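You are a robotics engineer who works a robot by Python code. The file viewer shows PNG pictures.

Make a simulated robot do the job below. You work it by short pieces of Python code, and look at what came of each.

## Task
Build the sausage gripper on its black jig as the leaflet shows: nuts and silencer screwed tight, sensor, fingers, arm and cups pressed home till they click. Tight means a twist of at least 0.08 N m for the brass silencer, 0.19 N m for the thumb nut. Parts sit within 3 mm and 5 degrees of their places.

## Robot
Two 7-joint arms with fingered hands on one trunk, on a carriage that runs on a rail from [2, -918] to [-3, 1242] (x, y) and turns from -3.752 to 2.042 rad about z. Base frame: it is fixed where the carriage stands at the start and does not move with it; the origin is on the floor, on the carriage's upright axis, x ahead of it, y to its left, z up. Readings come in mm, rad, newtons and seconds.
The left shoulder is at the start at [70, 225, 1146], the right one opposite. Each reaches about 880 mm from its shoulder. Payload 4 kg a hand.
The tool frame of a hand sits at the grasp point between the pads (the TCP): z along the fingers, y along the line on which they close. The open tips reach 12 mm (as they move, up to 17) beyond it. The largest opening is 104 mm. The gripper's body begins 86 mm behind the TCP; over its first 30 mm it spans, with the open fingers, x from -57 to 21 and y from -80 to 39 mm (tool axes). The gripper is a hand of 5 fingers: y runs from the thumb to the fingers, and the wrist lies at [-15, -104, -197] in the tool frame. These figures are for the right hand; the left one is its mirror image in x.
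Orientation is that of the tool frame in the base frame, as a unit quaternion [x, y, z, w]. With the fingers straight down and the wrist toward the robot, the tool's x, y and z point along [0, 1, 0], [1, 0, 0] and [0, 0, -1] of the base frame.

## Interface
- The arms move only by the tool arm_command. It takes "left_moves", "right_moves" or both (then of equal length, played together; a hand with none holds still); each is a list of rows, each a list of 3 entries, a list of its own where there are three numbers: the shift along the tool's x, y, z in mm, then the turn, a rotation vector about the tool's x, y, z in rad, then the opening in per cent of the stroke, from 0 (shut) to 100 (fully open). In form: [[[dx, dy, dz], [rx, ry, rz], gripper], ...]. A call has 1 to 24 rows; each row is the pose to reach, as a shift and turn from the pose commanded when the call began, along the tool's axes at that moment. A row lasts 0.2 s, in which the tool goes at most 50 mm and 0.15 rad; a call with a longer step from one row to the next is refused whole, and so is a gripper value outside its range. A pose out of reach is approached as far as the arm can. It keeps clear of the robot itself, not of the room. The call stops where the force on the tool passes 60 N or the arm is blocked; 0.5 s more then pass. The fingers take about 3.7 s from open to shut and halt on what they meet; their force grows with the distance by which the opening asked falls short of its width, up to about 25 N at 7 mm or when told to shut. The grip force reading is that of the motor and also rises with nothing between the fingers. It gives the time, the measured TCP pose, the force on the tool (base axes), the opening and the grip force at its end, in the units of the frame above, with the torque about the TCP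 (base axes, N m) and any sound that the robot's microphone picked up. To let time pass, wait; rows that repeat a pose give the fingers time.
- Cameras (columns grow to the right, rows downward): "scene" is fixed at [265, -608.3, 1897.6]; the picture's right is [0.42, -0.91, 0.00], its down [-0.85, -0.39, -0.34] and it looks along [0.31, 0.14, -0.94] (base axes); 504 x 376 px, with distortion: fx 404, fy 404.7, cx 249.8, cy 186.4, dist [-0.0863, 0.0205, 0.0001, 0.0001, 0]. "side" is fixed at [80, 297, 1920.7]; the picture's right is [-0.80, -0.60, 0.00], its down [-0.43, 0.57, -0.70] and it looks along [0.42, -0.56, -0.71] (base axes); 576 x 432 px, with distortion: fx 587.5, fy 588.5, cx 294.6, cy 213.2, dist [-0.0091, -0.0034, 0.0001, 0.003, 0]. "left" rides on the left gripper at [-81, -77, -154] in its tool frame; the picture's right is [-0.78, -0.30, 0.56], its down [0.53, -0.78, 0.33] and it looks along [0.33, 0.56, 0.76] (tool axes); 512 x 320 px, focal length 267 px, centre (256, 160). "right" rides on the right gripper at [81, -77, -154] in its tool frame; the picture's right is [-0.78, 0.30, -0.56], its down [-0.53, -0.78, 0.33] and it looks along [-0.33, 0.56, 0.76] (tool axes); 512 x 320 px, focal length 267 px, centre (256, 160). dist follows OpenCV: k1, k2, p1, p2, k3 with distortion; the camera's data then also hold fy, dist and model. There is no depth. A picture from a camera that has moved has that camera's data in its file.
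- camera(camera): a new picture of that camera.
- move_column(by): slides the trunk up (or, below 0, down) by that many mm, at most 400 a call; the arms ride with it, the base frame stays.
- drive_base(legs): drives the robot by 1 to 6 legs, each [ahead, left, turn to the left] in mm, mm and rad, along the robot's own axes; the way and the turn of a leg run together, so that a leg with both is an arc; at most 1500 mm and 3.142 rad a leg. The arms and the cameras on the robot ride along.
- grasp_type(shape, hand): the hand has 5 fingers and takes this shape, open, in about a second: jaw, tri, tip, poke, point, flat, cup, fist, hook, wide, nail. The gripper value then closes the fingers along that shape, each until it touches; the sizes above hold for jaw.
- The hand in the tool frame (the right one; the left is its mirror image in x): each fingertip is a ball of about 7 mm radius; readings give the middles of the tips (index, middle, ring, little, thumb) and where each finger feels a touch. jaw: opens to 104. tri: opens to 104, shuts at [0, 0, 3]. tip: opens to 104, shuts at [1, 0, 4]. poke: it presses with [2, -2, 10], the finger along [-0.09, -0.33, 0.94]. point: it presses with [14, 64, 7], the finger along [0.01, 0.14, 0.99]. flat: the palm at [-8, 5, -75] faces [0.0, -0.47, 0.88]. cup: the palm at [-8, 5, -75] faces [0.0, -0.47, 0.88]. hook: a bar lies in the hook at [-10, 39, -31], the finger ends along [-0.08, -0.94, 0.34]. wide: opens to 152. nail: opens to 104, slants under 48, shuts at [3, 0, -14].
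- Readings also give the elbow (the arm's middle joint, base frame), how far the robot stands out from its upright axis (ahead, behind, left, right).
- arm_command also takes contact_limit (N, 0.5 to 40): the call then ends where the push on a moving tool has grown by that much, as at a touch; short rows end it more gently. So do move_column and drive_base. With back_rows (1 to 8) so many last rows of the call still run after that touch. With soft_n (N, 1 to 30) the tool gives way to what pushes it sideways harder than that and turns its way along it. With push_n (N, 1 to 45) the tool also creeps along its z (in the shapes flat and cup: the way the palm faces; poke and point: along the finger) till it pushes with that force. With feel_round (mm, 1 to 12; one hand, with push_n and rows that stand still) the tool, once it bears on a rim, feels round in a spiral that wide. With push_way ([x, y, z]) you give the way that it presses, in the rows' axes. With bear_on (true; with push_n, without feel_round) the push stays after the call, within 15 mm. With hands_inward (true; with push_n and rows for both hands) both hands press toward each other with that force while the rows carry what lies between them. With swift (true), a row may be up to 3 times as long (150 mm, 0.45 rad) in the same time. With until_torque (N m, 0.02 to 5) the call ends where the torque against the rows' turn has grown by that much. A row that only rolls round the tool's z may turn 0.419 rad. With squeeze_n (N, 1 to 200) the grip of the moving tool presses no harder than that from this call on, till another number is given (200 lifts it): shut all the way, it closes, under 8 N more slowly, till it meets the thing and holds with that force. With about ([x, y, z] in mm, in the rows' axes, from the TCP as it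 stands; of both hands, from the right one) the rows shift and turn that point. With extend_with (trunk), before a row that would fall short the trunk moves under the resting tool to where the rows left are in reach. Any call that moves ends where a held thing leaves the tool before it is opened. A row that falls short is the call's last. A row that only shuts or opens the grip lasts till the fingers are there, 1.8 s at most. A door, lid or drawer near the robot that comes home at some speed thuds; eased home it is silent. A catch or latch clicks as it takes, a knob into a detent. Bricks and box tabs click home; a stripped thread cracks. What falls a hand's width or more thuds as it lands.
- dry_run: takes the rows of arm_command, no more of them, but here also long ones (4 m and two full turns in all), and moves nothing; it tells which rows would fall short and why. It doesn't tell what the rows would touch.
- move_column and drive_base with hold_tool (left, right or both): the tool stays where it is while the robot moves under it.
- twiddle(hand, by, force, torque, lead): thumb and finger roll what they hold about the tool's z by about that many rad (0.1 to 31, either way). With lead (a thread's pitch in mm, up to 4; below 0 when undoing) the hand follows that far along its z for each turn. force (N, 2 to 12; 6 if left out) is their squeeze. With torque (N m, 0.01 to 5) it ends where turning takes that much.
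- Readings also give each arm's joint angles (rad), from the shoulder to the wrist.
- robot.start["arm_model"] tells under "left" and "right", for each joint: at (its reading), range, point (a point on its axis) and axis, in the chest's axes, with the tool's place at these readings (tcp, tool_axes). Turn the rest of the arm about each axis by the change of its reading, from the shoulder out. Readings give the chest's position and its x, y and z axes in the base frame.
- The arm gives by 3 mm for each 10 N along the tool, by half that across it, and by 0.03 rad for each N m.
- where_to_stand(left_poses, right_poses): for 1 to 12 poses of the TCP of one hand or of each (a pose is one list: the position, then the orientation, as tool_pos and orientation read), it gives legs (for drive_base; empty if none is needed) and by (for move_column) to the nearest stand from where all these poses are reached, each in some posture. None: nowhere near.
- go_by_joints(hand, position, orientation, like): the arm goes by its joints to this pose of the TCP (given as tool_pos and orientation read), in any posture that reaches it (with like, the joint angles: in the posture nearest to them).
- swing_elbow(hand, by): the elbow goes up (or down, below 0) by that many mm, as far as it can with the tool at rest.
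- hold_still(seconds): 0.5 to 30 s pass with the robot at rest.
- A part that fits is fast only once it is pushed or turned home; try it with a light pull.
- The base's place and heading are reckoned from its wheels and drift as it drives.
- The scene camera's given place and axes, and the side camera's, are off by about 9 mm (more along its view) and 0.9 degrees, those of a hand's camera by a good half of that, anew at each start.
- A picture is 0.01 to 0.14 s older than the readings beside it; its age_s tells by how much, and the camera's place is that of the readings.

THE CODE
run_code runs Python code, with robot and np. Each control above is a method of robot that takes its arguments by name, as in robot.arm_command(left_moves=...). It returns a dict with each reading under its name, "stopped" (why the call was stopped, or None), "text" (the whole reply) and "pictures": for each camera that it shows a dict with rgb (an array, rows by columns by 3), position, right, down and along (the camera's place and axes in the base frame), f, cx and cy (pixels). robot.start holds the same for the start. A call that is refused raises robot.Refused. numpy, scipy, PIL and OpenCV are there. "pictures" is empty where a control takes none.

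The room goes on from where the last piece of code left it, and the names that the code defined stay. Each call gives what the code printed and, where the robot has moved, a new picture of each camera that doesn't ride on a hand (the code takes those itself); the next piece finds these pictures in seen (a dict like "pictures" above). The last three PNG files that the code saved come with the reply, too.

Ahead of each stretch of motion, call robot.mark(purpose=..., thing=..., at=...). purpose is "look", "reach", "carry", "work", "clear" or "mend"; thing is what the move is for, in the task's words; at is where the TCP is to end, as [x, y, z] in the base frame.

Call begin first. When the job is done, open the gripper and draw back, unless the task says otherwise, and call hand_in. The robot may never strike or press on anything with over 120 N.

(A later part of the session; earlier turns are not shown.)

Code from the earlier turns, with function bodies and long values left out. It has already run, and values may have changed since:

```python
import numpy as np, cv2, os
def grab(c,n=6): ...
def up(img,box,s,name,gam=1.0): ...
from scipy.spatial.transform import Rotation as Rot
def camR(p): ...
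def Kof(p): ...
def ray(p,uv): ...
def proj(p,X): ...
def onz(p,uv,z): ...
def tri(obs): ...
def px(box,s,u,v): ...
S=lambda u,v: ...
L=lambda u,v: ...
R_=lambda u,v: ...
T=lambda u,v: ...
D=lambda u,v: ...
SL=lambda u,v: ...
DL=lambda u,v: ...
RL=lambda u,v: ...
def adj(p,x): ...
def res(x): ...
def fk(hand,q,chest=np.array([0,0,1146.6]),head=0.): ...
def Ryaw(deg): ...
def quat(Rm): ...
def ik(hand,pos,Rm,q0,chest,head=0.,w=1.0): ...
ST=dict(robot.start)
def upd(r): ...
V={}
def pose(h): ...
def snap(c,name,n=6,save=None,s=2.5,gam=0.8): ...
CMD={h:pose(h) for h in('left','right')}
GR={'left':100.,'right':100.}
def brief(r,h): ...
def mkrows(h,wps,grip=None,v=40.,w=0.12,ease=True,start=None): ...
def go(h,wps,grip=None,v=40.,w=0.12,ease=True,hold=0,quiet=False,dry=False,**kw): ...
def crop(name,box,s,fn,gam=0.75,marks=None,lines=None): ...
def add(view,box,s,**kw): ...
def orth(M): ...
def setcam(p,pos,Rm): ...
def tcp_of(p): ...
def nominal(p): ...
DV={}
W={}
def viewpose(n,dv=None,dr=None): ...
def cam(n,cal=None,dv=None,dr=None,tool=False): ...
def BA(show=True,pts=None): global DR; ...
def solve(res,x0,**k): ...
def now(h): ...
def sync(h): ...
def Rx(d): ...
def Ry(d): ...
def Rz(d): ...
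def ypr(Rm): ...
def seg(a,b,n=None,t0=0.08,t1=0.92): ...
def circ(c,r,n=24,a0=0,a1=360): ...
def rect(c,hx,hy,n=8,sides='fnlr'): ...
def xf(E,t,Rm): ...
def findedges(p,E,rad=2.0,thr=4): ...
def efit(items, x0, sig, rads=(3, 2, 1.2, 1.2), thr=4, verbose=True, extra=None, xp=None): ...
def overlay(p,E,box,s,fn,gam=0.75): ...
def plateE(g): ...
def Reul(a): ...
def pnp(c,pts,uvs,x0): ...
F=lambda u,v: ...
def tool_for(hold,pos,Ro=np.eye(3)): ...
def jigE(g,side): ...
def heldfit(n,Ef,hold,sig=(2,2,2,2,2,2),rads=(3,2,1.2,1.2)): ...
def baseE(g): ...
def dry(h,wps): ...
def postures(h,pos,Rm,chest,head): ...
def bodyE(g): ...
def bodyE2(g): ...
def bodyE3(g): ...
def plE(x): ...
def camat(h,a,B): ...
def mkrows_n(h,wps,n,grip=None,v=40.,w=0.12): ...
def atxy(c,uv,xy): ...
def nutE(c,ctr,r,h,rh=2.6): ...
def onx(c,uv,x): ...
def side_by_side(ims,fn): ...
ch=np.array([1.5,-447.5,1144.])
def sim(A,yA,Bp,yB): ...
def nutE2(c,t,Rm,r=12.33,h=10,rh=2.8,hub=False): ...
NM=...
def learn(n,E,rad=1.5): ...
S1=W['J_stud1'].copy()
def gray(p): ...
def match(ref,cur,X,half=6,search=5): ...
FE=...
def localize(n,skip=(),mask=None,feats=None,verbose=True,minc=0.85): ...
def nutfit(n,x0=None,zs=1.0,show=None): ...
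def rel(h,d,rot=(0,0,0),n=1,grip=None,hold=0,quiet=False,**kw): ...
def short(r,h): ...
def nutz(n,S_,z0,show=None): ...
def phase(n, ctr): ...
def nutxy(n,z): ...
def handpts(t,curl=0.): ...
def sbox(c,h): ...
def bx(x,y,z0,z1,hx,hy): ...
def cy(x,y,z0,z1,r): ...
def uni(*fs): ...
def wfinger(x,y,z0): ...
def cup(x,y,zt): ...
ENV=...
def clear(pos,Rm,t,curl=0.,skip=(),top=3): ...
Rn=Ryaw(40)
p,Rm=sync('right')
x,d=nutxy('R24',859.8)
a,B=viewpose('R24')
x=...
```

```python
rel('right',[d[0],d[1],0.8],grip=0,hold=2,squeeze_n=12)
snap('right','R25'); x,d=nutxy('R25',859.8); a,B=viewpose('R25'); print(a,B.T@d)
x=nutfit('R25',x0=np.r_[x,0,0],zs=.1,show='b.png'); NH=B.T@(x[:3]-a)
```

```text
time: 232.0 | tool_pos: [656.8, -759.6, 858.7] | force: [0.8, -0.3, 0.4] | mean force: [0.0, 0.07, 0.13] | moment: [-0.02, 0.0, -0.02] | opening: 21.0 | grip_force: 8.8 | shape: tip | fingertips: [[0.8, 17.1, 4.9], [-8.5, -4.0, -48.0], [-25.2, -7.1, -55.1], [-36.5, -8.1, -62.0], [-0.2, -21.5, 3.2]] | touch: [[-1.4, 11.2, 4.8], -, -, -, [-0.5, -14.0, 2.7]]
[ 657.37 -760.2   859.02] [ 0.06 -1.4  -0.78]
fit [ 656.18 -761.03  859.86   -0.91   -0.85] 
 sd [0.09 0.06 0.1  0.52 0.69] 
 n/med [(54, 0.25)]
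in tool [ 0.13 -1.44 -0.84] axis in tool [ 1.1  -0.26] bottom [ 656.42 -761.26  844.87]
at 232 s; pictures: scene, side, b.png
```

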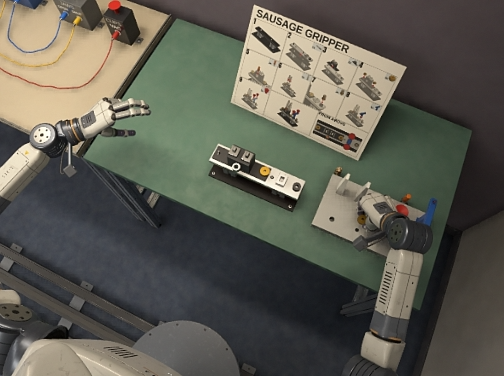

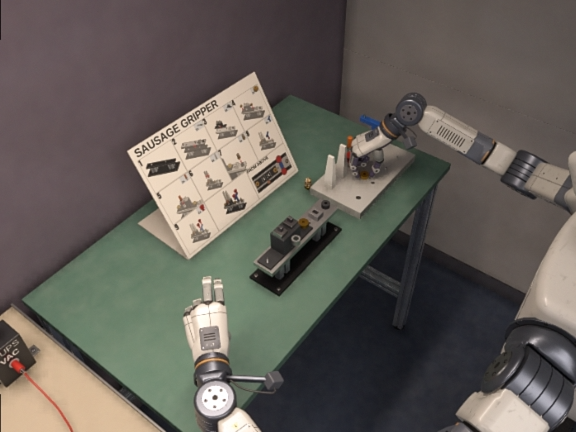

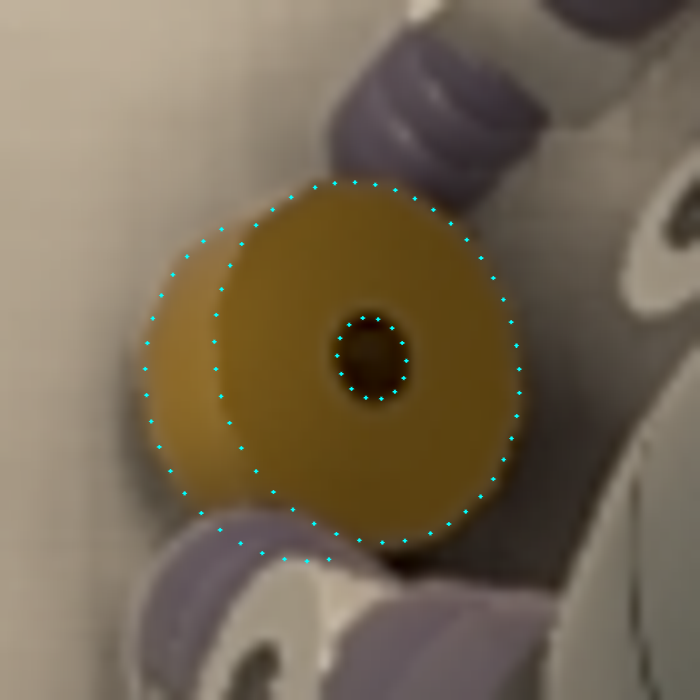

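```python
def pathclear(h,wps,t,curl=0.,skip=(),extra=None,**k):
    rows,_,_=mkrows(h,wps,v=10,w=0.05); p0,Rs=CMD[h]; o=[]
    for d,rv,_ in rows:
        p=p0+Rs@np.array(d); Rm=Rs@Rot.from_rotvec(rv).as_matrix(); o.append((clear(p,Rm,t,curl,skip,1)[0],p.round().tolist()))
    return min(o)
robot.mark(purpose='carry',thing='thumb nut',at=[650.5,-337.8,916])
rel('right',[0,0,0],hold=1,quiet=True)
Rs1=Ryaw(33); p,Rm=sync('right')
wp=[(p+[-2,0,25],Rm),((632,-700,940),Ryaw(38)),((600,-500,985),Ryaw(33)),((622,-355,990),Rs1),((648,-335,960),Rs1),((650,-336.5,940),Rs1)]
print(pathclear('right',wp,16.5,1,('tray',)))
go('right',wp,v=36,quiet=True); short(ST,'right')
snap('right','R26',save='a.png',gam=0.7); snap('left','L22'); DV['L22']=DV['L18']; crop('L22',(370,90,470,210),7,'b.png',0.7);
```

```text
((12.9, 'wf2', 'index'), [657.0, -760.0, 865.0])
stopped: None | err [-0.3 -0.8  4.3] [ 0.3  -0.16  0.03]
time: 236.5 | tool_pos: [649.7, -337.3, 944.3] | force: [-0.1, 0.0, -0.5] | moment: [0.0, -0.02, -0.02] | opening: 20.5 | grip_force: 12.3 | shape: tip | fingertips: [[-0.3, 14.7, 3.9], [-7.7, -2.4, -59.9], [-26.0, -4.9, -64.6], [-36.4, -5.9, -69.7], [-1.4, -19.6, 2.4]] | touch: [[-0.9, 11.1, 3.5], -, -, -, [0.7, -14.0, 1.6]]
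at 237 s; pictures: scene, side, a.png, b.png
```

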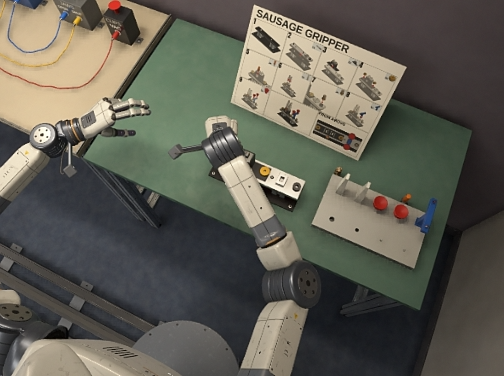

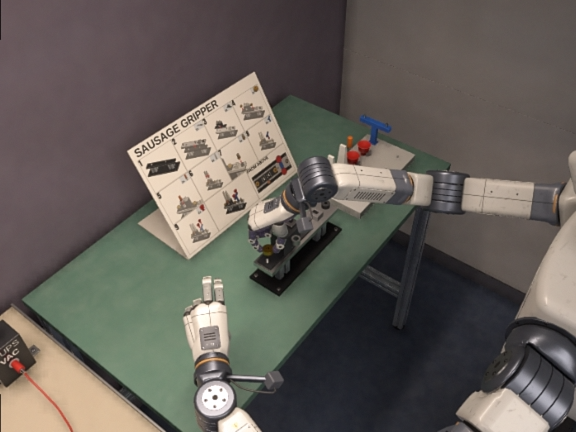

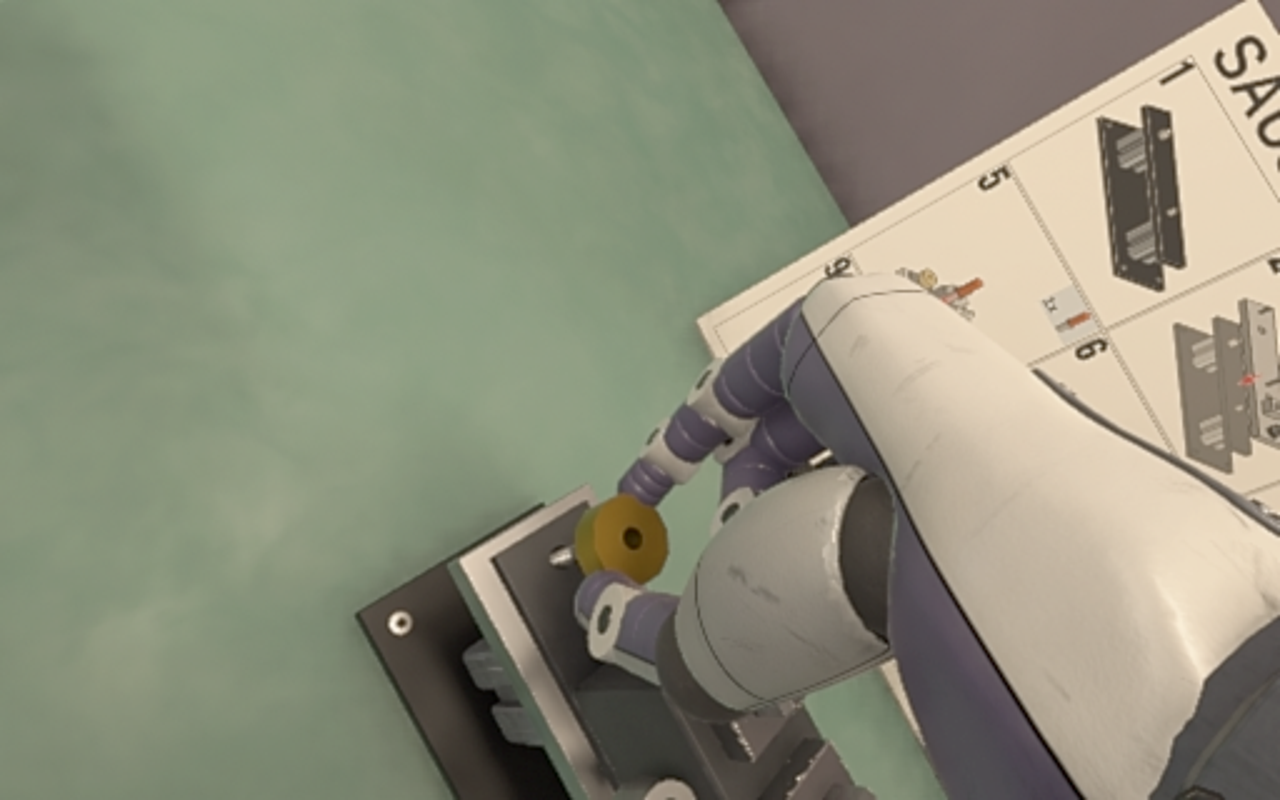

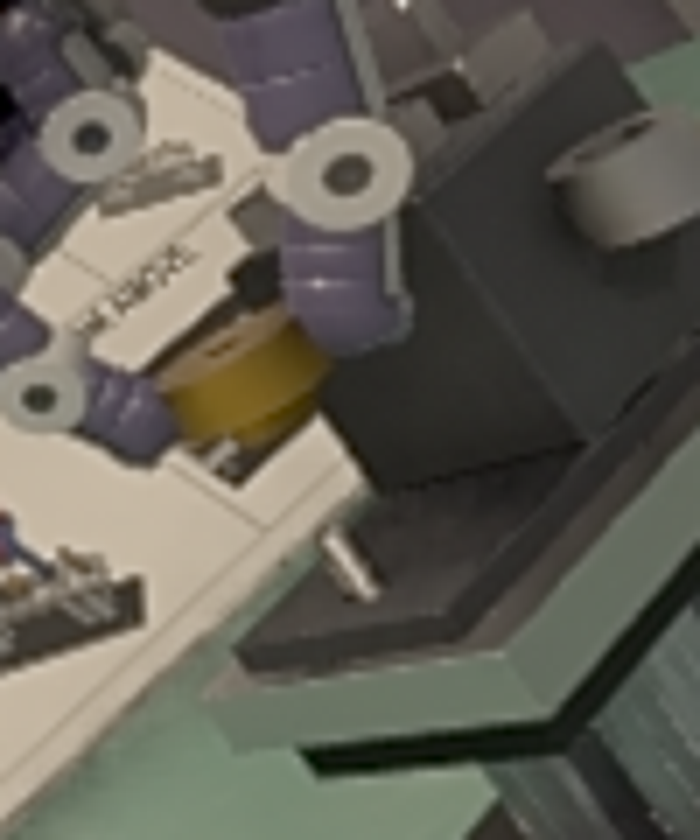

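```python
FP=[f for f in FE if f[1] in('J_nl','J_fl')]
a,B=localize('R26',feats=FP,mask=[],minc=0.7); print(a,ypr(B))
x=nutfit('R26',zs=.1); print('bottom-stud',x[:3]-15*Reul([0,x[3],x[4]])[:,2]-S1)
c=cam('R26')
E=np.vstack([circ(S1,2.5,10),circ(S1-[0,0,11.6],2.5,10),nutE2(c,x[:3],Reul([0,x[3],x[4]])),np.c_[[W['J_nl'],W['J_fl'],W['jig_scr_nl'],W['jig_b_nl']],np.zeros((4,3))]])
overlay(c,E,(135,180,280,265),9,'a.png');
```

```text
dv [-2.14  0.21 -0.15  0.01  0.01  0.09] {'J_nl': 0.61, 'J_fl': 0.73}
[ 648.17 -337.83  943.82] [33.07 -0.3   0.14]
fit [ 647.55 -338.4   944.72    0.63   -0.21] 
 sd [0.09 0.06 0.1  0.6  0.74] 
 n/med [(53, 0.26)]
in tool [-0.14 -0.83 -0.9 ] axis in tool [-0.02  0.94] bottom [ 647.38 -338.46  929.72]
bottom-stud [-3.15 -0.65 21.71]
at 237 s; pictures: a.png
```

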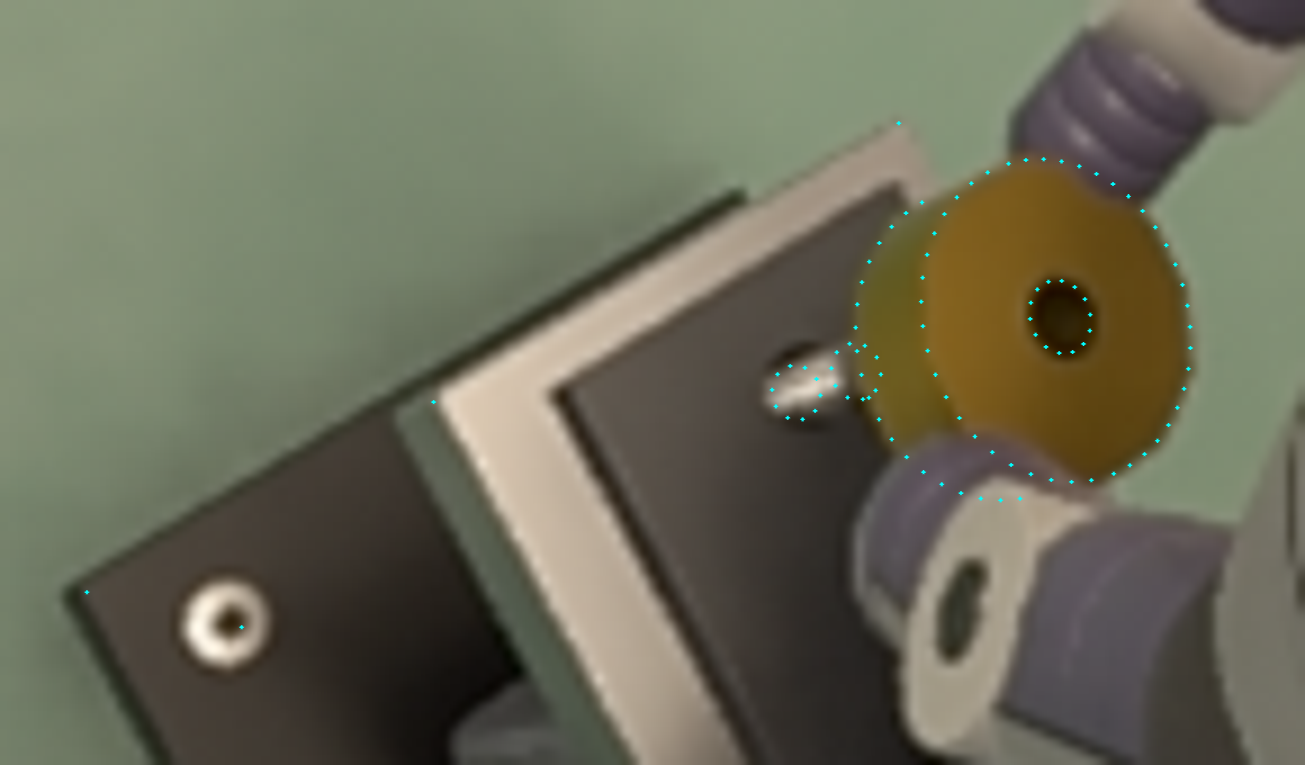

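```python
NH=B.T@(x[:3]-a); CMD['right']=(a,B)
go('right',[(a+[3.0,0.6,-8],B),(a+[3.0,0.6,-18],B)],v=4,quiet=True)
snap('right','R27'); a,B=localize('R27',feats=FP,mask=[],minc=0.7); print(a,ypr(B),ST['right_force'])
x=nutfit('R27',zs=.1); off=x[:3]-[0,0,15]-S1; print('bottom-stud',off)
snap('left','L23'); DV['L23']=DV['L18']
c=cam('R27'); E=np.vstack([circ(S1-[0,0,11.6],2.5,10),np.c_[[W['J_nl'],W['J_fl'],W['jig_scr_nl'],W['jig_b_nl']],np.zeros((4,3))]])
side_by_side([overlay(c,E,(135,180,280,270),6,None),crop('L23',(385,125,445,185),9,None,0.7)],'a.png')
```

```text
stopped: None | err [ 0.73  1.53 -1.32] [-0.08  0.06  0.05]
dv [-1.39 -0.05 -0.38 -0.    0.01  0.01] {'J_nl': 0.12}
[ 651.26 -336.29  923.85] [33.06 -0.19  0.12] [0.0, 0.2, 0.3]
fit [ 650.53 -336.34  924.8     0.67   -0.8 ] 
 sd [0.09 0.06 0.1  0.54 0.68] 
 n/med [(51, 0.24)]
in tool [ 0.36 -0.64 -0.95] axis in tool [0.43 1.19] bottom [ 650.35 -336.55  909.8 ]
bottom-stud [-0.01  1.47  1.78]
at 238 s; pictures: scene, side, a.png
```

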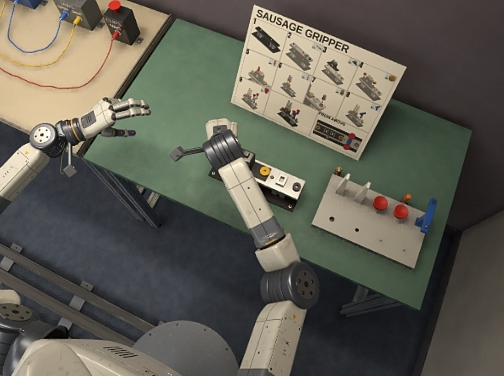

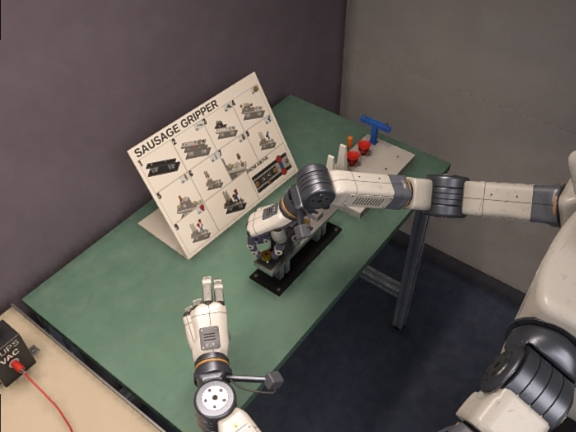

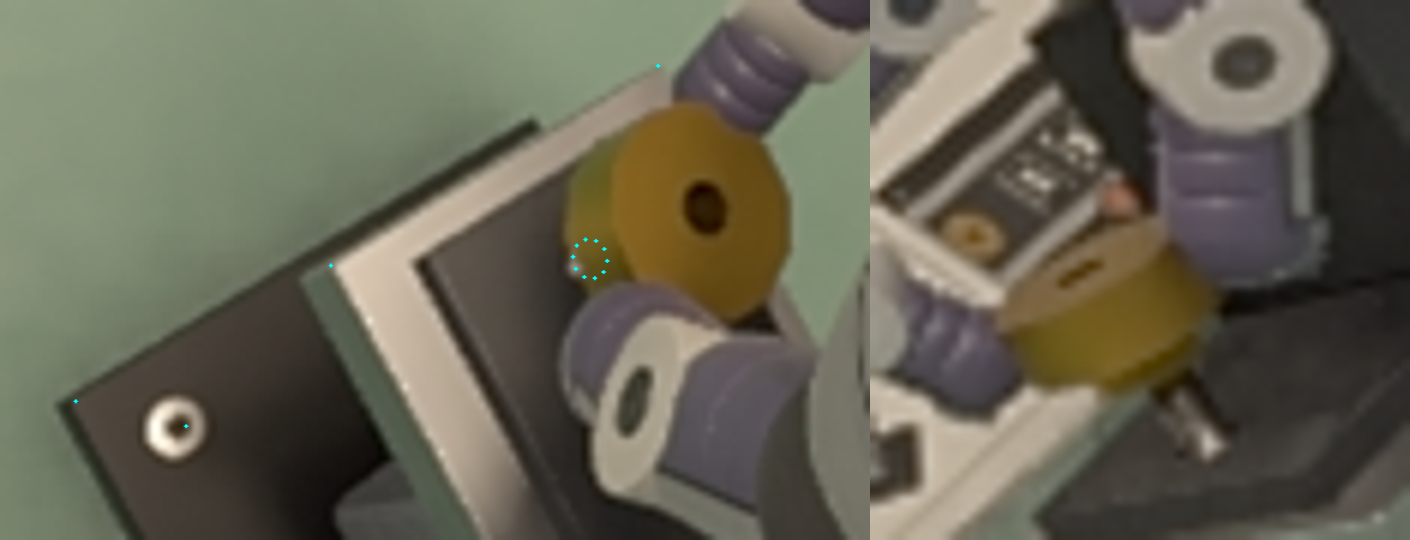

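```python
def relrows(h,ds,grip=None,quiet=False,**kw):
    p,Rm=pose(h); g=GR[h] if grip is None else grip
    r=upd(robot.arm_command(**{h+'_moves':[[(Rm.T@np.array(d,float)).tolist(),[0,0,0],float(g)] for d in ds]},**kw)); GR[h]=g; CMD[h]=pose(h)
    if not quiet: short(r,h)
    return r
relrows('right',[(0,-1.6,0)]+[(0,-1.6,-0.9*i) for i in range(1,14)],contact_limit=3)
snap('right','R28'); a,B=localize('R28',feats=FP,mask=[],minc=0.7); print(a,ypr(B))
x=nutfit('R28',zs=.1); off=x[:3]-[0,0,15]-S1; print('bottom-stud',off)
snap('left','L24'); DV['L24']=DV['L18']
side_by_side([crop('R28',(135,180,280,270),6,None),crop('L24',(385,125,445,185),9,None,0.7)],'a.png')
```

```text
time: 241.0 | tool_pos: [653.5, -337.9, 916.1] | force: [-0.4, -0.6, 1.0] | moment: [-0.02, -0.02, 0.01] | opening: 19.5 | grip_force: 12.3 | shape: tip | fingertips: [[1.5, 14.5, 4.8], [-7.7, -2.4, -59.9], [-26.0, -4.9, -64.6], [-36.4, -5.9, -69.7], [0.3, -19.5, 3.3]] | touch: [[-1.3, 11.0, 3.0], -, -, -, [0.9, -14.0, 2.8]] | stopped in row 13 (right hand): the force on the tool changed by as much as was asked; the commanded pose now lies on the row's line, as far along as the tool got
dv [-1.99 -0.11 -0.46 -0.01  0.01  0.01] {'J_nl': 0.13}
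[ 651.5  -337.56  915.53] [32.97 -0.22  0.15]
fit [ 650.51 -338.33  916.49   -0.78   -1.18] 
 sd [0.08 0.06 0.1  0.53 0.68] 
 n/med [(53, 0.23)]
in tool [-0.11 -1.25 -0.96] axis in tool [1.56 0.21] bottom [ 650.71 -338.64  901.49]
bottom-stud [-0.03 -0.52 -6.52]
at 241 s; pictures: scene, side, a.png
```

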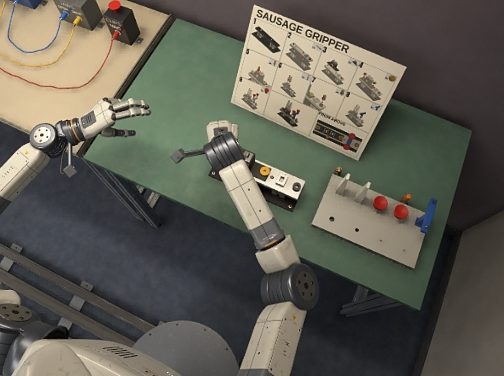

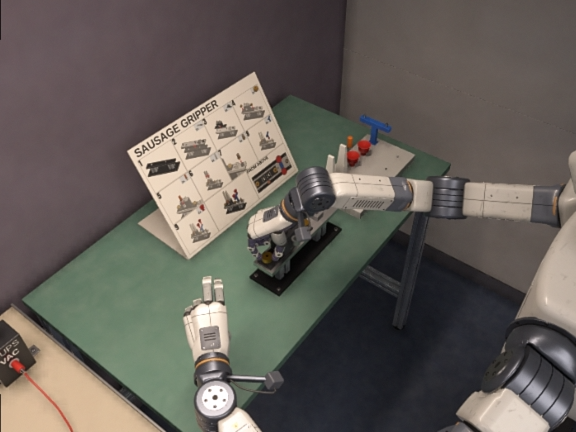

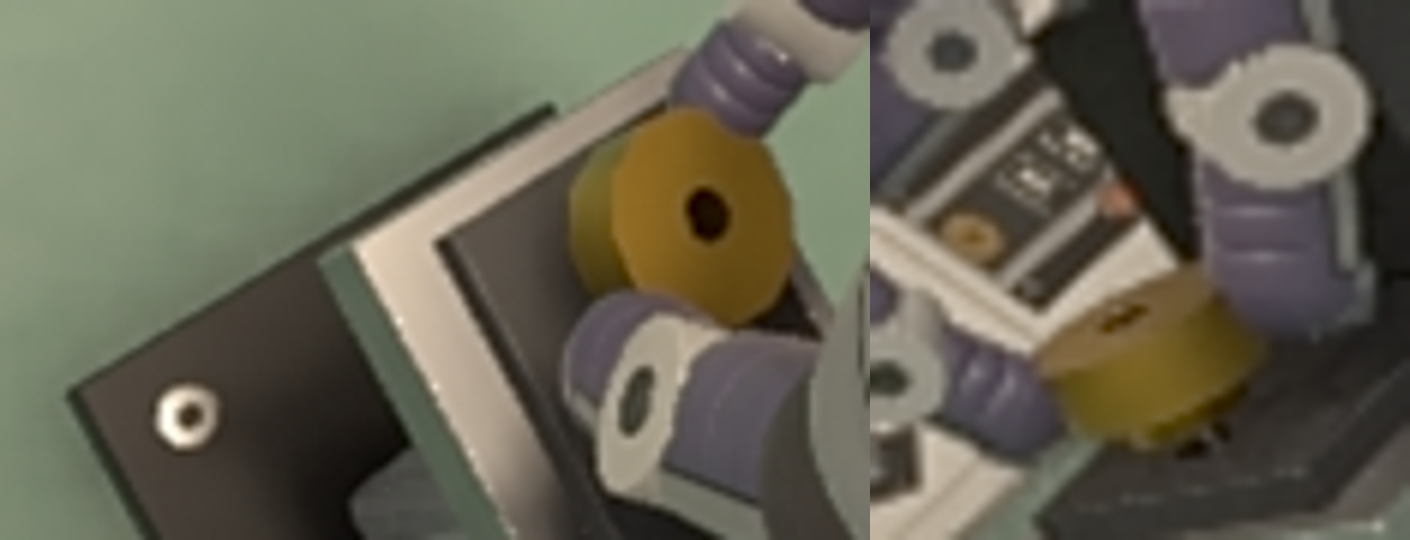

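```python
robot.mark(purpose='clear',thing='thumb nut',at=[640,-340,985])
rel('right',[0,0,0],grip=31)
ENV['nutA']=cy(651.5,-337.8,896,917,12.5)
for y in(-90,-75,-60,-45,-30,-15,0,15,30):
    print(y,'pick',clear((762.5,-849.5,871),Ryaw(y),19,0,('sensor',),2),postures('right',(762.5,-849.5,871),Ryaw(y),ch,0),'place',clear((621.5,-405.2,966),Ryaw(y),12,1,(),2),postures('right',(621,-405,966),Ryaw(y),ch,0))
```

```text
time: 242.3 | tool_pos: [652.0, -336.5, 914.4] | force: [0.0, 1.1, 0.3] | mean force: [0.12, -0.69, 0.18] | moment: [-0.01, 0.0, 0.02] | opening: 33.4 | grip_force: 0.1 | shape: tip | fingertips: [[-0.3, 23.2, 4.3], [-9.8, -3.9, -49.5], [-24.6, -7.8, -56.6], [-37.0, -8.2, -63.6], [0.2, -23.9, 2.8]]
-90 pick [(5.2, 'arm', 'index'), (17.5, 'tray', 'thumb')] 684 place [(8.8, 'jaws', 'thumb'), (10.8, 'block', 'thumb')] 651
-75 pick [(5.3, 'arm', 'ring'), (15.7, 'tray', 'thumb')] 659 place [(6.8, 'jaws', 'index'), (8.8, 'peg2', 'index')] 625
-60 pick [(1.9, 'arm', 'ring'), (13.6, 'cup2', 'thumb')] 638 place [(3.6, 'peg2', 'index'), (4.2, 'jaws', 'index')] 598
-45 pick [(-2.4, 'arm', 'little'), (6.8, 'cup2', 'thumb')] 622 place [(-0.6, 'peg2', 'index'), (2.1, 'jaws', 'index')] 571
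-30 pick [(-5.0, 'arm', 'little'), (1.0, 'cup2', 'thumb')] 614 place [(-1.7, 'peg2', 'index'), (0.7, 'jaws', 'index')] 546
-15 pick [(-2.4, 'cup2', 'thumb'), (-1.4, 'arm', 'little')] 614 place [(-0.1, 'jaws', 'index'), (2.7, 'peg2', 'index')] 526
0 pick [(-2.5, 'cup2', 'thumb'), (2.3, 'arm', 'little')] 622 place [(-0.3, 'jaws', 'index'), (5.4, 'peg1', 'index')] 512
15 pick [(0.6, 'cup2', 'thumb'), (6.4, 'arm', 'little')] 638 place [(0.0, 'jaws', 'index'), (-0.0, 'peg1', 'index')] 507
30 pick [(6.3, 'cup2', 'thumb'), (13.0, 'arm', 'thumb')] 659 place [(-2.0, 'peg1', 'index'), (0.9, 'jaws', 'index')] 509
at 242 s; pictures: scene, side
```

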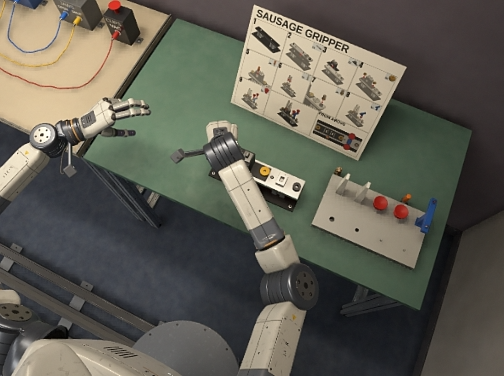

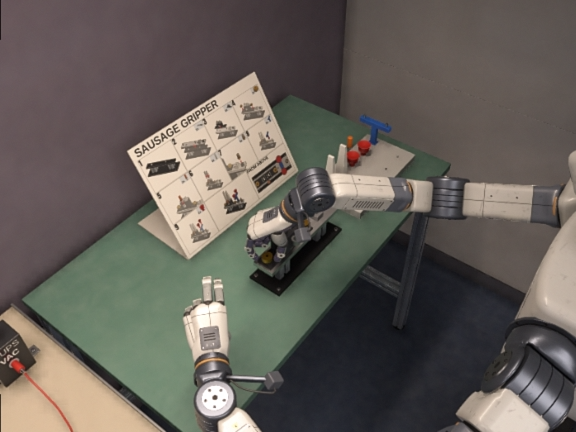

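```python
for y in(30,40,50,60):
    for tl in(10,15,20):
        Rm=Ryaw(y)@Ry(-tl); print(y,tl,clear((762.5,-849.5,870),Rm,20,0,('sensor',),2),postures('right',(762.5,-849.5,870),Rm,ch,0))
for y in(45,60,75,90): print(y,clear((621.5,-405.2,960),Ryaw(y)@Ry(-15),12,1,(),2),clear((621.5,-405.2,960),Ryaw(y)@Ry(-15),19,0,(),1))
```

```text
30 10 [(3.5, 'cup2', 'thumb'), (13.8, 'tray', 'thumb')] 633
30 15 [(2.2, 'cup2', 'thumb'), (13.9, 'tray', 'thumb')] 620
30 20 [(0.9, 'cup2', 'thumb'), (14.0, 'tray', 'thumb')] 608
40 10 [(8.1, 'cup2', 'thumb'), (13.8, 'tray', 'thumb')] 646
40 15 [(6.7, 'cup2', 'thumb'), (13.9, 'tray', 'thumb')] 631
40 20 [(5.3, 'cup2', 'thumb'), (14.0, 'tray', 'thumb')] 617
50 10 [(9.2, 'arm', 'thumb'), (13.1, 'cup2', 'thumb')] 661
50 15 [(11.7, 'cup2', 'thumb'), (11.8, 'arm', 'thumb')] 645
50 20 [(10.2, 'cup2', 'thumb'), (14.0, 'tray', 'thumb')] 630
60 10 [(4.6, 'arm', 'thumb'), (13.9, 'tray', 'thumb')] 678
60 15 [(6.7, 'arm', 'thumb'), (14.0, 'tray', 'thumb')] 661
60 20 [(8.8, 'arm', 'thumb'), (14.1, 'tray', 'thumb')] 645
45 [(-0.8, 'jaws', 'index'), (1.9, 'peg1', 'index')] [(-5.0, 'jaws', 'index')]
60 [(2.2, 'jaws', 'index'), (3.2, 'block', 'index')] [(-1.0, 'jaws', 'index')]
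75 [(4.4, 'block', 'index'), (5.4, 'jaws', 'index')] [(3.6, 'block', 'index')]
90 [(5.6, 'block', 'thumb'), (6.9, 'jaws', 'thumb')] [(5.6, 'block', 'thumb')]
at 242 s; pictures: none, as the robot has not moved
```

```python
r=upd(robot.grasp_type(shape='tip',hand='left')); GR['left']=100
Rse=Ryaw(46)@Ry(-17); RL=Ryaw(-10)
p,Rm=sync('right'); sync('left')
wr=[(p+[0,2,30],Rm),(p+[-12,0,72],Rm),((615,-470,1005),Ryaw(36)@Ry(-4)),((660,-700,1005),Ryaw(42)@Ry(-12)),((745,-835,965),Rse)]
print(pathclear('right',wr,23,0,('nutA','flange','plate')))
rr,_,_=mkrows('right',wr,grip=31,v=34)
lr=mkrows_n('left',[((632,-250,990),Ryaw(-22)@Rx(-18)),((650,-334,962),RL)],len(rr)-4,grip=36); lr=[[[0,0,0],[0,0,0],36.]]*4+lr
print(len(lr),robot.dry_run(left_moves=lr,right_moves=rr)['text'])
robot.mark(purpose='reach',thing='thumb nut',at=[651.5,-337.8,917])
r=upd(robot.arm_command(left_moves=lr,right_moves=rr)); GR['left']=36; short(r,'left'); short(r,'right'); print(r['left_joint angles'],r['right_joint angles'])
snap('left','L25',save='a.png',gam=0.7); snap('right','R29',save='b.png');
```

```text
((8.1, 'block', 'thumb'), [653.0, -336.0, 921.0])
18 every row is in reach
left fingertips at the last pose, as now bent (base frame): [[707.0, -345.0, 961.0], [649.0, -324.0, 1005.0], [648.0, -309.0, 1018.0], [649.0, -297.0, 1025.0], [592.0, -324.0, 961.0]]
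right fingertips at the last pose, as now bent (base frame): [[760.0, -820.0, 962.0], [737.0, -835.0, 1014.0], [744.0, -847.0, 1026.0], [751.0, -854.0, 1035.0], [728.0, -854.0, 963.0]]
time: 249.9 | tool_pos: [649.5, -337.4, 962.3] | force: [-0.1, 0.1, 0.0] | moment: [-0.04, -0.01, 0.0] | opening: 34.4 | grip_force: 0.0 | shape: tip | fingertips: [[0.2, 25.7, 4.3], [10.2, -3.1, -47.7], [25.7, -7.4, -55.2], [35.8, -7.3, -61.5], [-0.7, -27.1, 3.1]]
time: 249.9 | tool_pos: [745.3, -837.4, 966.3] | force: [-1.2, 0.5, 0.0] | moment: [0.0, 0.01, 0.02] | opening: 33.2 | grip_force: 0.1 | shape: tip | fingertips: [[-0.3, 23.2, 4.3], [-8.7, -3.6, -46.4], [-24.8, -6.2, -55.4], [-36.8, -7.4, -61.0], [0.2, -23.9, 2.8]]
[1.874, 0.553, -1.958, 1.607, 1.265, -0.941, 1.033] [1.206, 0.654, -0.606, 0.932, 1.141, -1.285, -0.888]
at 250 s; pictures: scene, side, a.png, b.png
```

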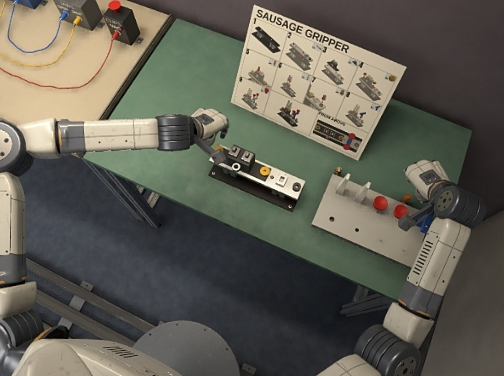

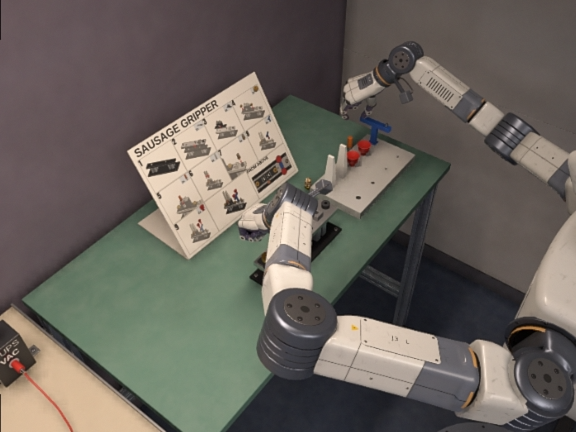

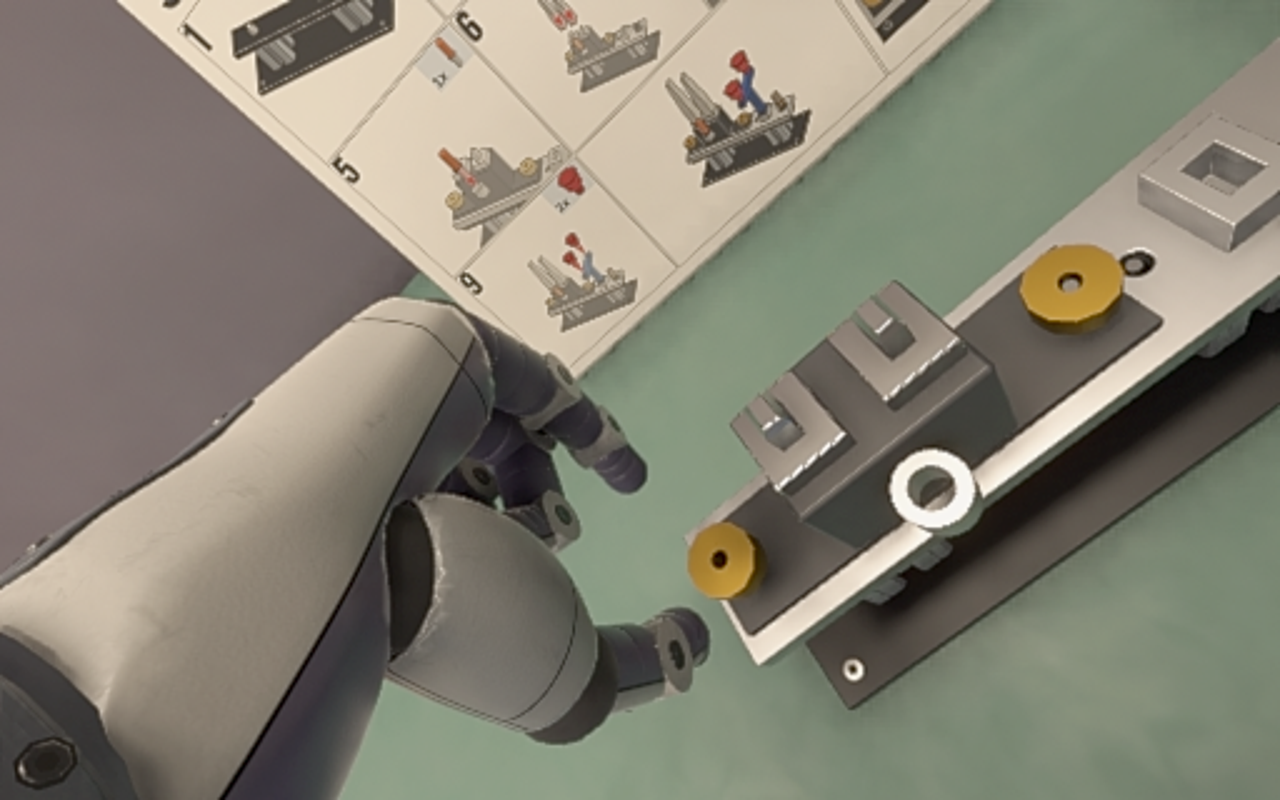

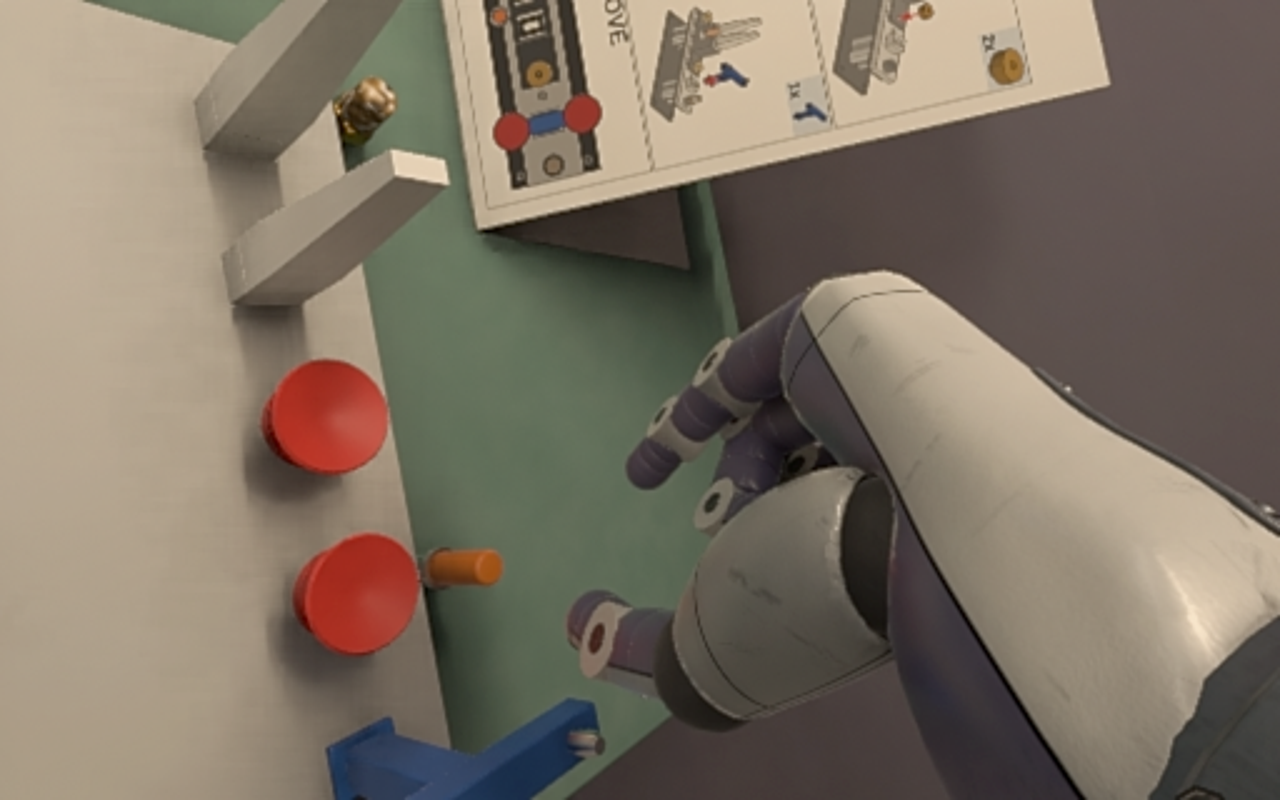

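```python
NML=[[(511-a,b) for a,b in m] for m in NM]
from scipy.ndimage import binary_fill_holes
def nutxy(n,z,guess=None):
    V[n]['mask']=NM if V[n]['cam']=='right' else NML; c=cam(n); a,B=viewpose(n)
    g=np.r_[a[:2],z] if guess is None else np.r_[guess[:2],z]; u0,v0=proj(c,g)[0]; f=c['fl']
    m=((f[...,0]-f[...,2])>45)&(f[...,0]>f[...,1]); m[:int(v0-28)]=0; m[int(v0+28):]=0; m[:,:int(u0-30)]=0; m[:,int(u0+30):]=0
    hole=binary_fill_holes(m)&~m; ys,xs=np.nonzero(hole)
    x0=onz(c,(xs.mean(),ys.mean()),z) if len(xs) else g
    x=efit([(c,lambda x:nutE2(c,x[:3],np.eye(3)))],x0,[2,2,.01],rads=(2,1.2,1),verbose=False)
    return x,x-a
def clearL(pos,Rm,t,curl=0.,skip=(),top=2): return clear(pos,Rm@np.diag([-1,1,1]),t,curl,skip,top)
for y in(25,15,0,-20,-30,-40): print(y,clearL((651.5,-337.8,912),Ryaw(y),22,0,('nutA','flange','plate')))
x,d=nutxy('L25',916.5,(651.5,-337.8)); print(x,d)
RL=Ryaw(12); CMD['left']=viewpose('L25')
go('left',[((x[0],x[1],938),Ryaw(10)),((x[0],x[1],917.2),RL)],grip=33,v=9,quiet=True)
snap('left','L26'); x,d=nutxy('L26',916.5); a,B=viewpose('L26'); print(a,x,d,ST['left_force'])
overlay(cam('L26'),nutE2(cam('L26'),x,np.eye(3)),(200,120,400,300),4,'a.png');
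```

```text
25 [(13.8, 'block', 'thumb'), (18.4, 'jaws', 'thumb')]
15 [(19.9, 'block', 'thumb'), (24.0, 'jaws', 'thumb')]
0 [(26.6, 'block', 'index'), (27.5, 'jaws', 'index')]
-20 [(15.0, 'block', 'index'), (16.9, 'jaws', 'index')]
-30 [(8.9, 'block', 'index'), (11.4, 'jaws', 'index')]
-40 [(2.8, 'block', 'index'), (5.6, 'jaws', 'index')]
[ 650.3  -338.99  916.5 ] [  1.06  -2.08 -45.65]
stopped: None | err [-0.8   0.39  0.8 ] [-0.34  0.13  0.18]
[ 650.19 -338.32  918.12] [ 651.64 -339.49  916.5 ] [ 1.45 -1.16 -1.62] [0.1, -0.4, 0.2]
at 252 s; pictures: scene, side, a.png
```

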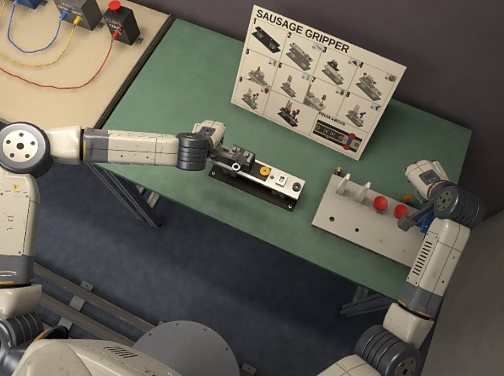

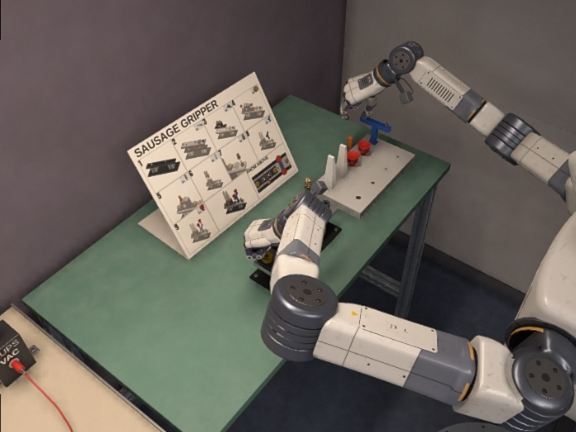

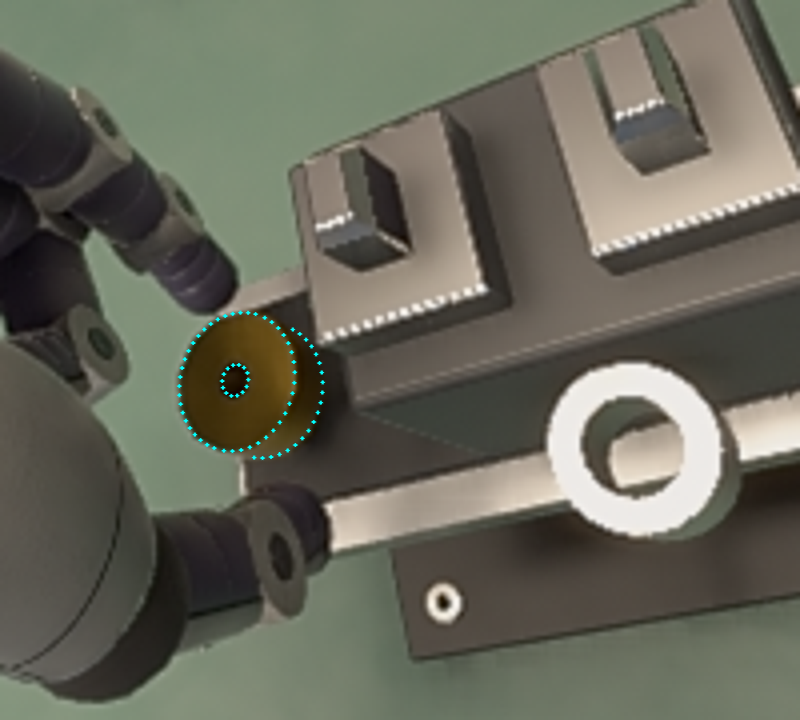

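```python
robot.mark(purpose='work',thing='thumb nut',at=[651.5,-338.5,912])
rel('left',[1.3,-1.1,-0.8],grip=0,hold=1,squeeze_n=8)
snap('left','L27'); x,d=nutxy('L27',916.5); a,B=viewpose('L27'); print(a,x,d)
FL=[('L26','ring',onz(cam('L26'),px((200,120),4,636,449),935),22),('L26','j1',onz(cam('L26'),px((200,120),4,490,292),956.8),6),('L26','j2',onz(cam('L26'),px((200,120),4,596,254),956.8),6),('L26','j0',onz(cam('L26'),px((200,120),4,326,340),956.8),4),('L26','scr',onz(cam('L26'),px((200,120),4,443,601),828.9),7)]
def nutzL(n,z0):
    localize(n,feats=FL,mask=[],verbose=False); V[n]['mask']=NML; c=cam(n)
    x=efit([(c,lambda x:nutE2(c,x[:3],np.eye(3)))],[651.64,-339.49,z0],[.03,.03,3],rads=(3,2,1.2,1),verbose=False); print(n,'nut',x,'tcp',viewpose(n)[0]); return x
nutzL('L27',916.5)
r=upd(robot.twiddle(hand='left',by=6.28,force=6,torque=0.1,lead=1.0)); short(r,'left')
snap('left','L28'); x=nutzL('L28',915.5)
overlay(cam('L28'),nutE2(cam('L28'),x,np.eye(3)),(200,120,400,300),4,'a.png');
```

```text
time: 252.4 | tool_pos: [652.1, -338.7, 918.1] | force: [1.1, 0.1, 0.3] | moment: [-0.02, 0.02, 0.01] | opening: 20.8 | grip_force: 8.3 | shape: tip | fingertips: [[0.4, 17.5, 4.4], [10.2, -3.1, -47.7], [25.7, -7.4, -55.2], [35.8, -7.3, -61.5], [0.1, -19.0, 2.8]] | touch: [[0.1, 11.6, 4.7], -, -, -, [-1.4, -12.5, 3.4]]
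[ 651.98 -338.74  917.59] [ 651.15 -338.98  916.5 ] [-0.83 -0.24 -1.09]
L27 nut [ 651.65 -339.51  916.31] tcp [ 652.51 -339.42  917.58]
time: 274.9 | tool_pos: [652.2, -338.6, 916.5] | force: [-0.3, -0.6, 0.1] | moment: [0.0, -0.01, -0.01] | opening: 31.3 | grip_force: 0.0 | shape: tip | fingertips: [[-2.0, 22.5, 4.3], [8.9, -1.1, -39.5], [24.8, -6.8, -47.6], [36.9, -7.0, -56.2], [-0.2, -24.2, 2.8]] | fingers rolled: 6.266 | strokes: 11
L28 nut [ 651.64 -339.5   915.52] tcp [ 651.62 -339.55  917.13]
at 275 s; pictures: scene, side, a.png
```

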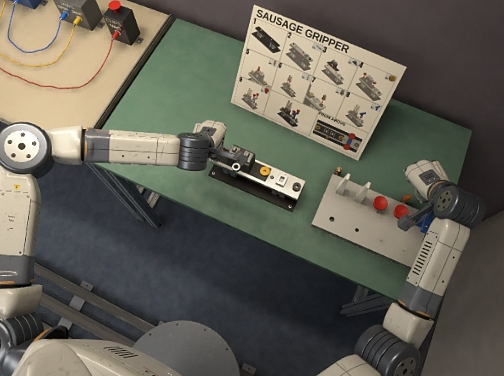

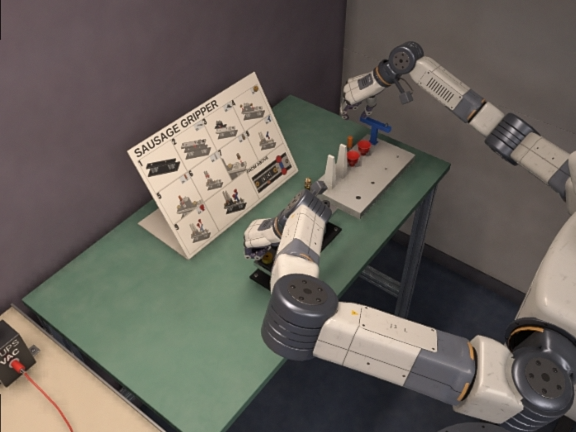

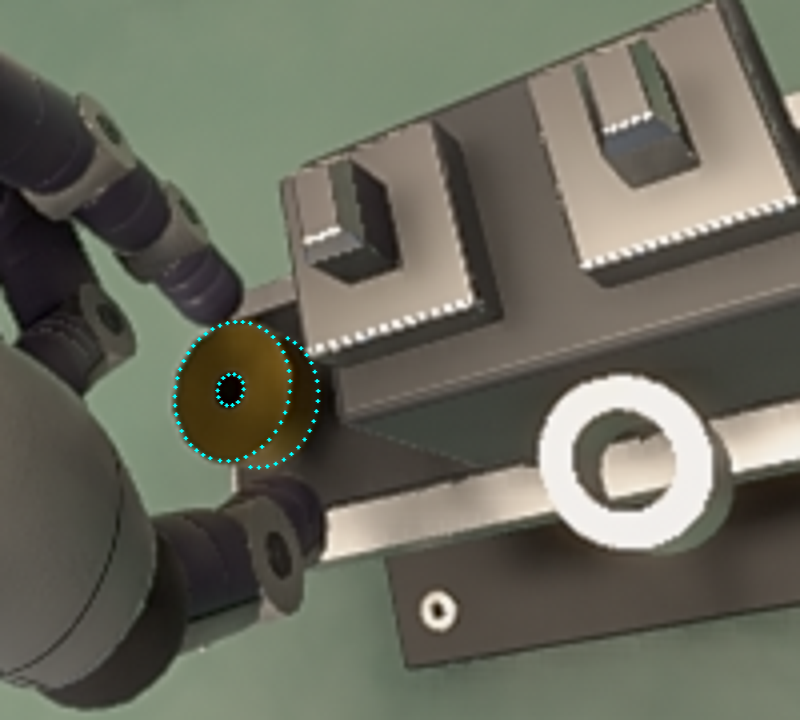

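```python
r=upd(robot.twiddle(hand='left',by=17,force=8,torque=0.1,lead=1.0)); short(r,'left')
snap('left','L29'); x=nutzL('L29',913)
if not r['stopped'] and 'stopped' not in r['text']:
    r=upd(robot.twiddle(hand='left',by=13,force=10,torque=0.1,lead=1.0)); short(r,'left')
    snap('left','L30'); print(ypr(pose('left')[1])); x=nutzL('L30',911.8)
    overlay(cam('L30'),nutE2(cam('L30'),x,np.eye(3)),(200,120,400,300),4,'a.png');
```

```text
time: 376.5 | tool_pos: [657.9, -342.2, 924.7] | force: [0.7, 0.1, 0.1] | moment: [0.03, -0.01, -0.01] | opening: 38.2 | grip_force: 0.1 | shape: tip | fingertips: [[-0.9, 26.5, 4.0], [9.2, -3.6, -47.2], [25.2, -7.1, -55.8], [36.1, -6.9, -62.7], [-0.6, -28.3, 3.2]] | fingers rolled: 16.895 | strokes: 28 | stopped: it turns too hard, or the strokes slip, at about 0.03 N m
L29 nut [ 651.63 -339.49  912.25] tcp [ 658.97 -342.63  923.78]
at 377 s; pictures: scene, side
```

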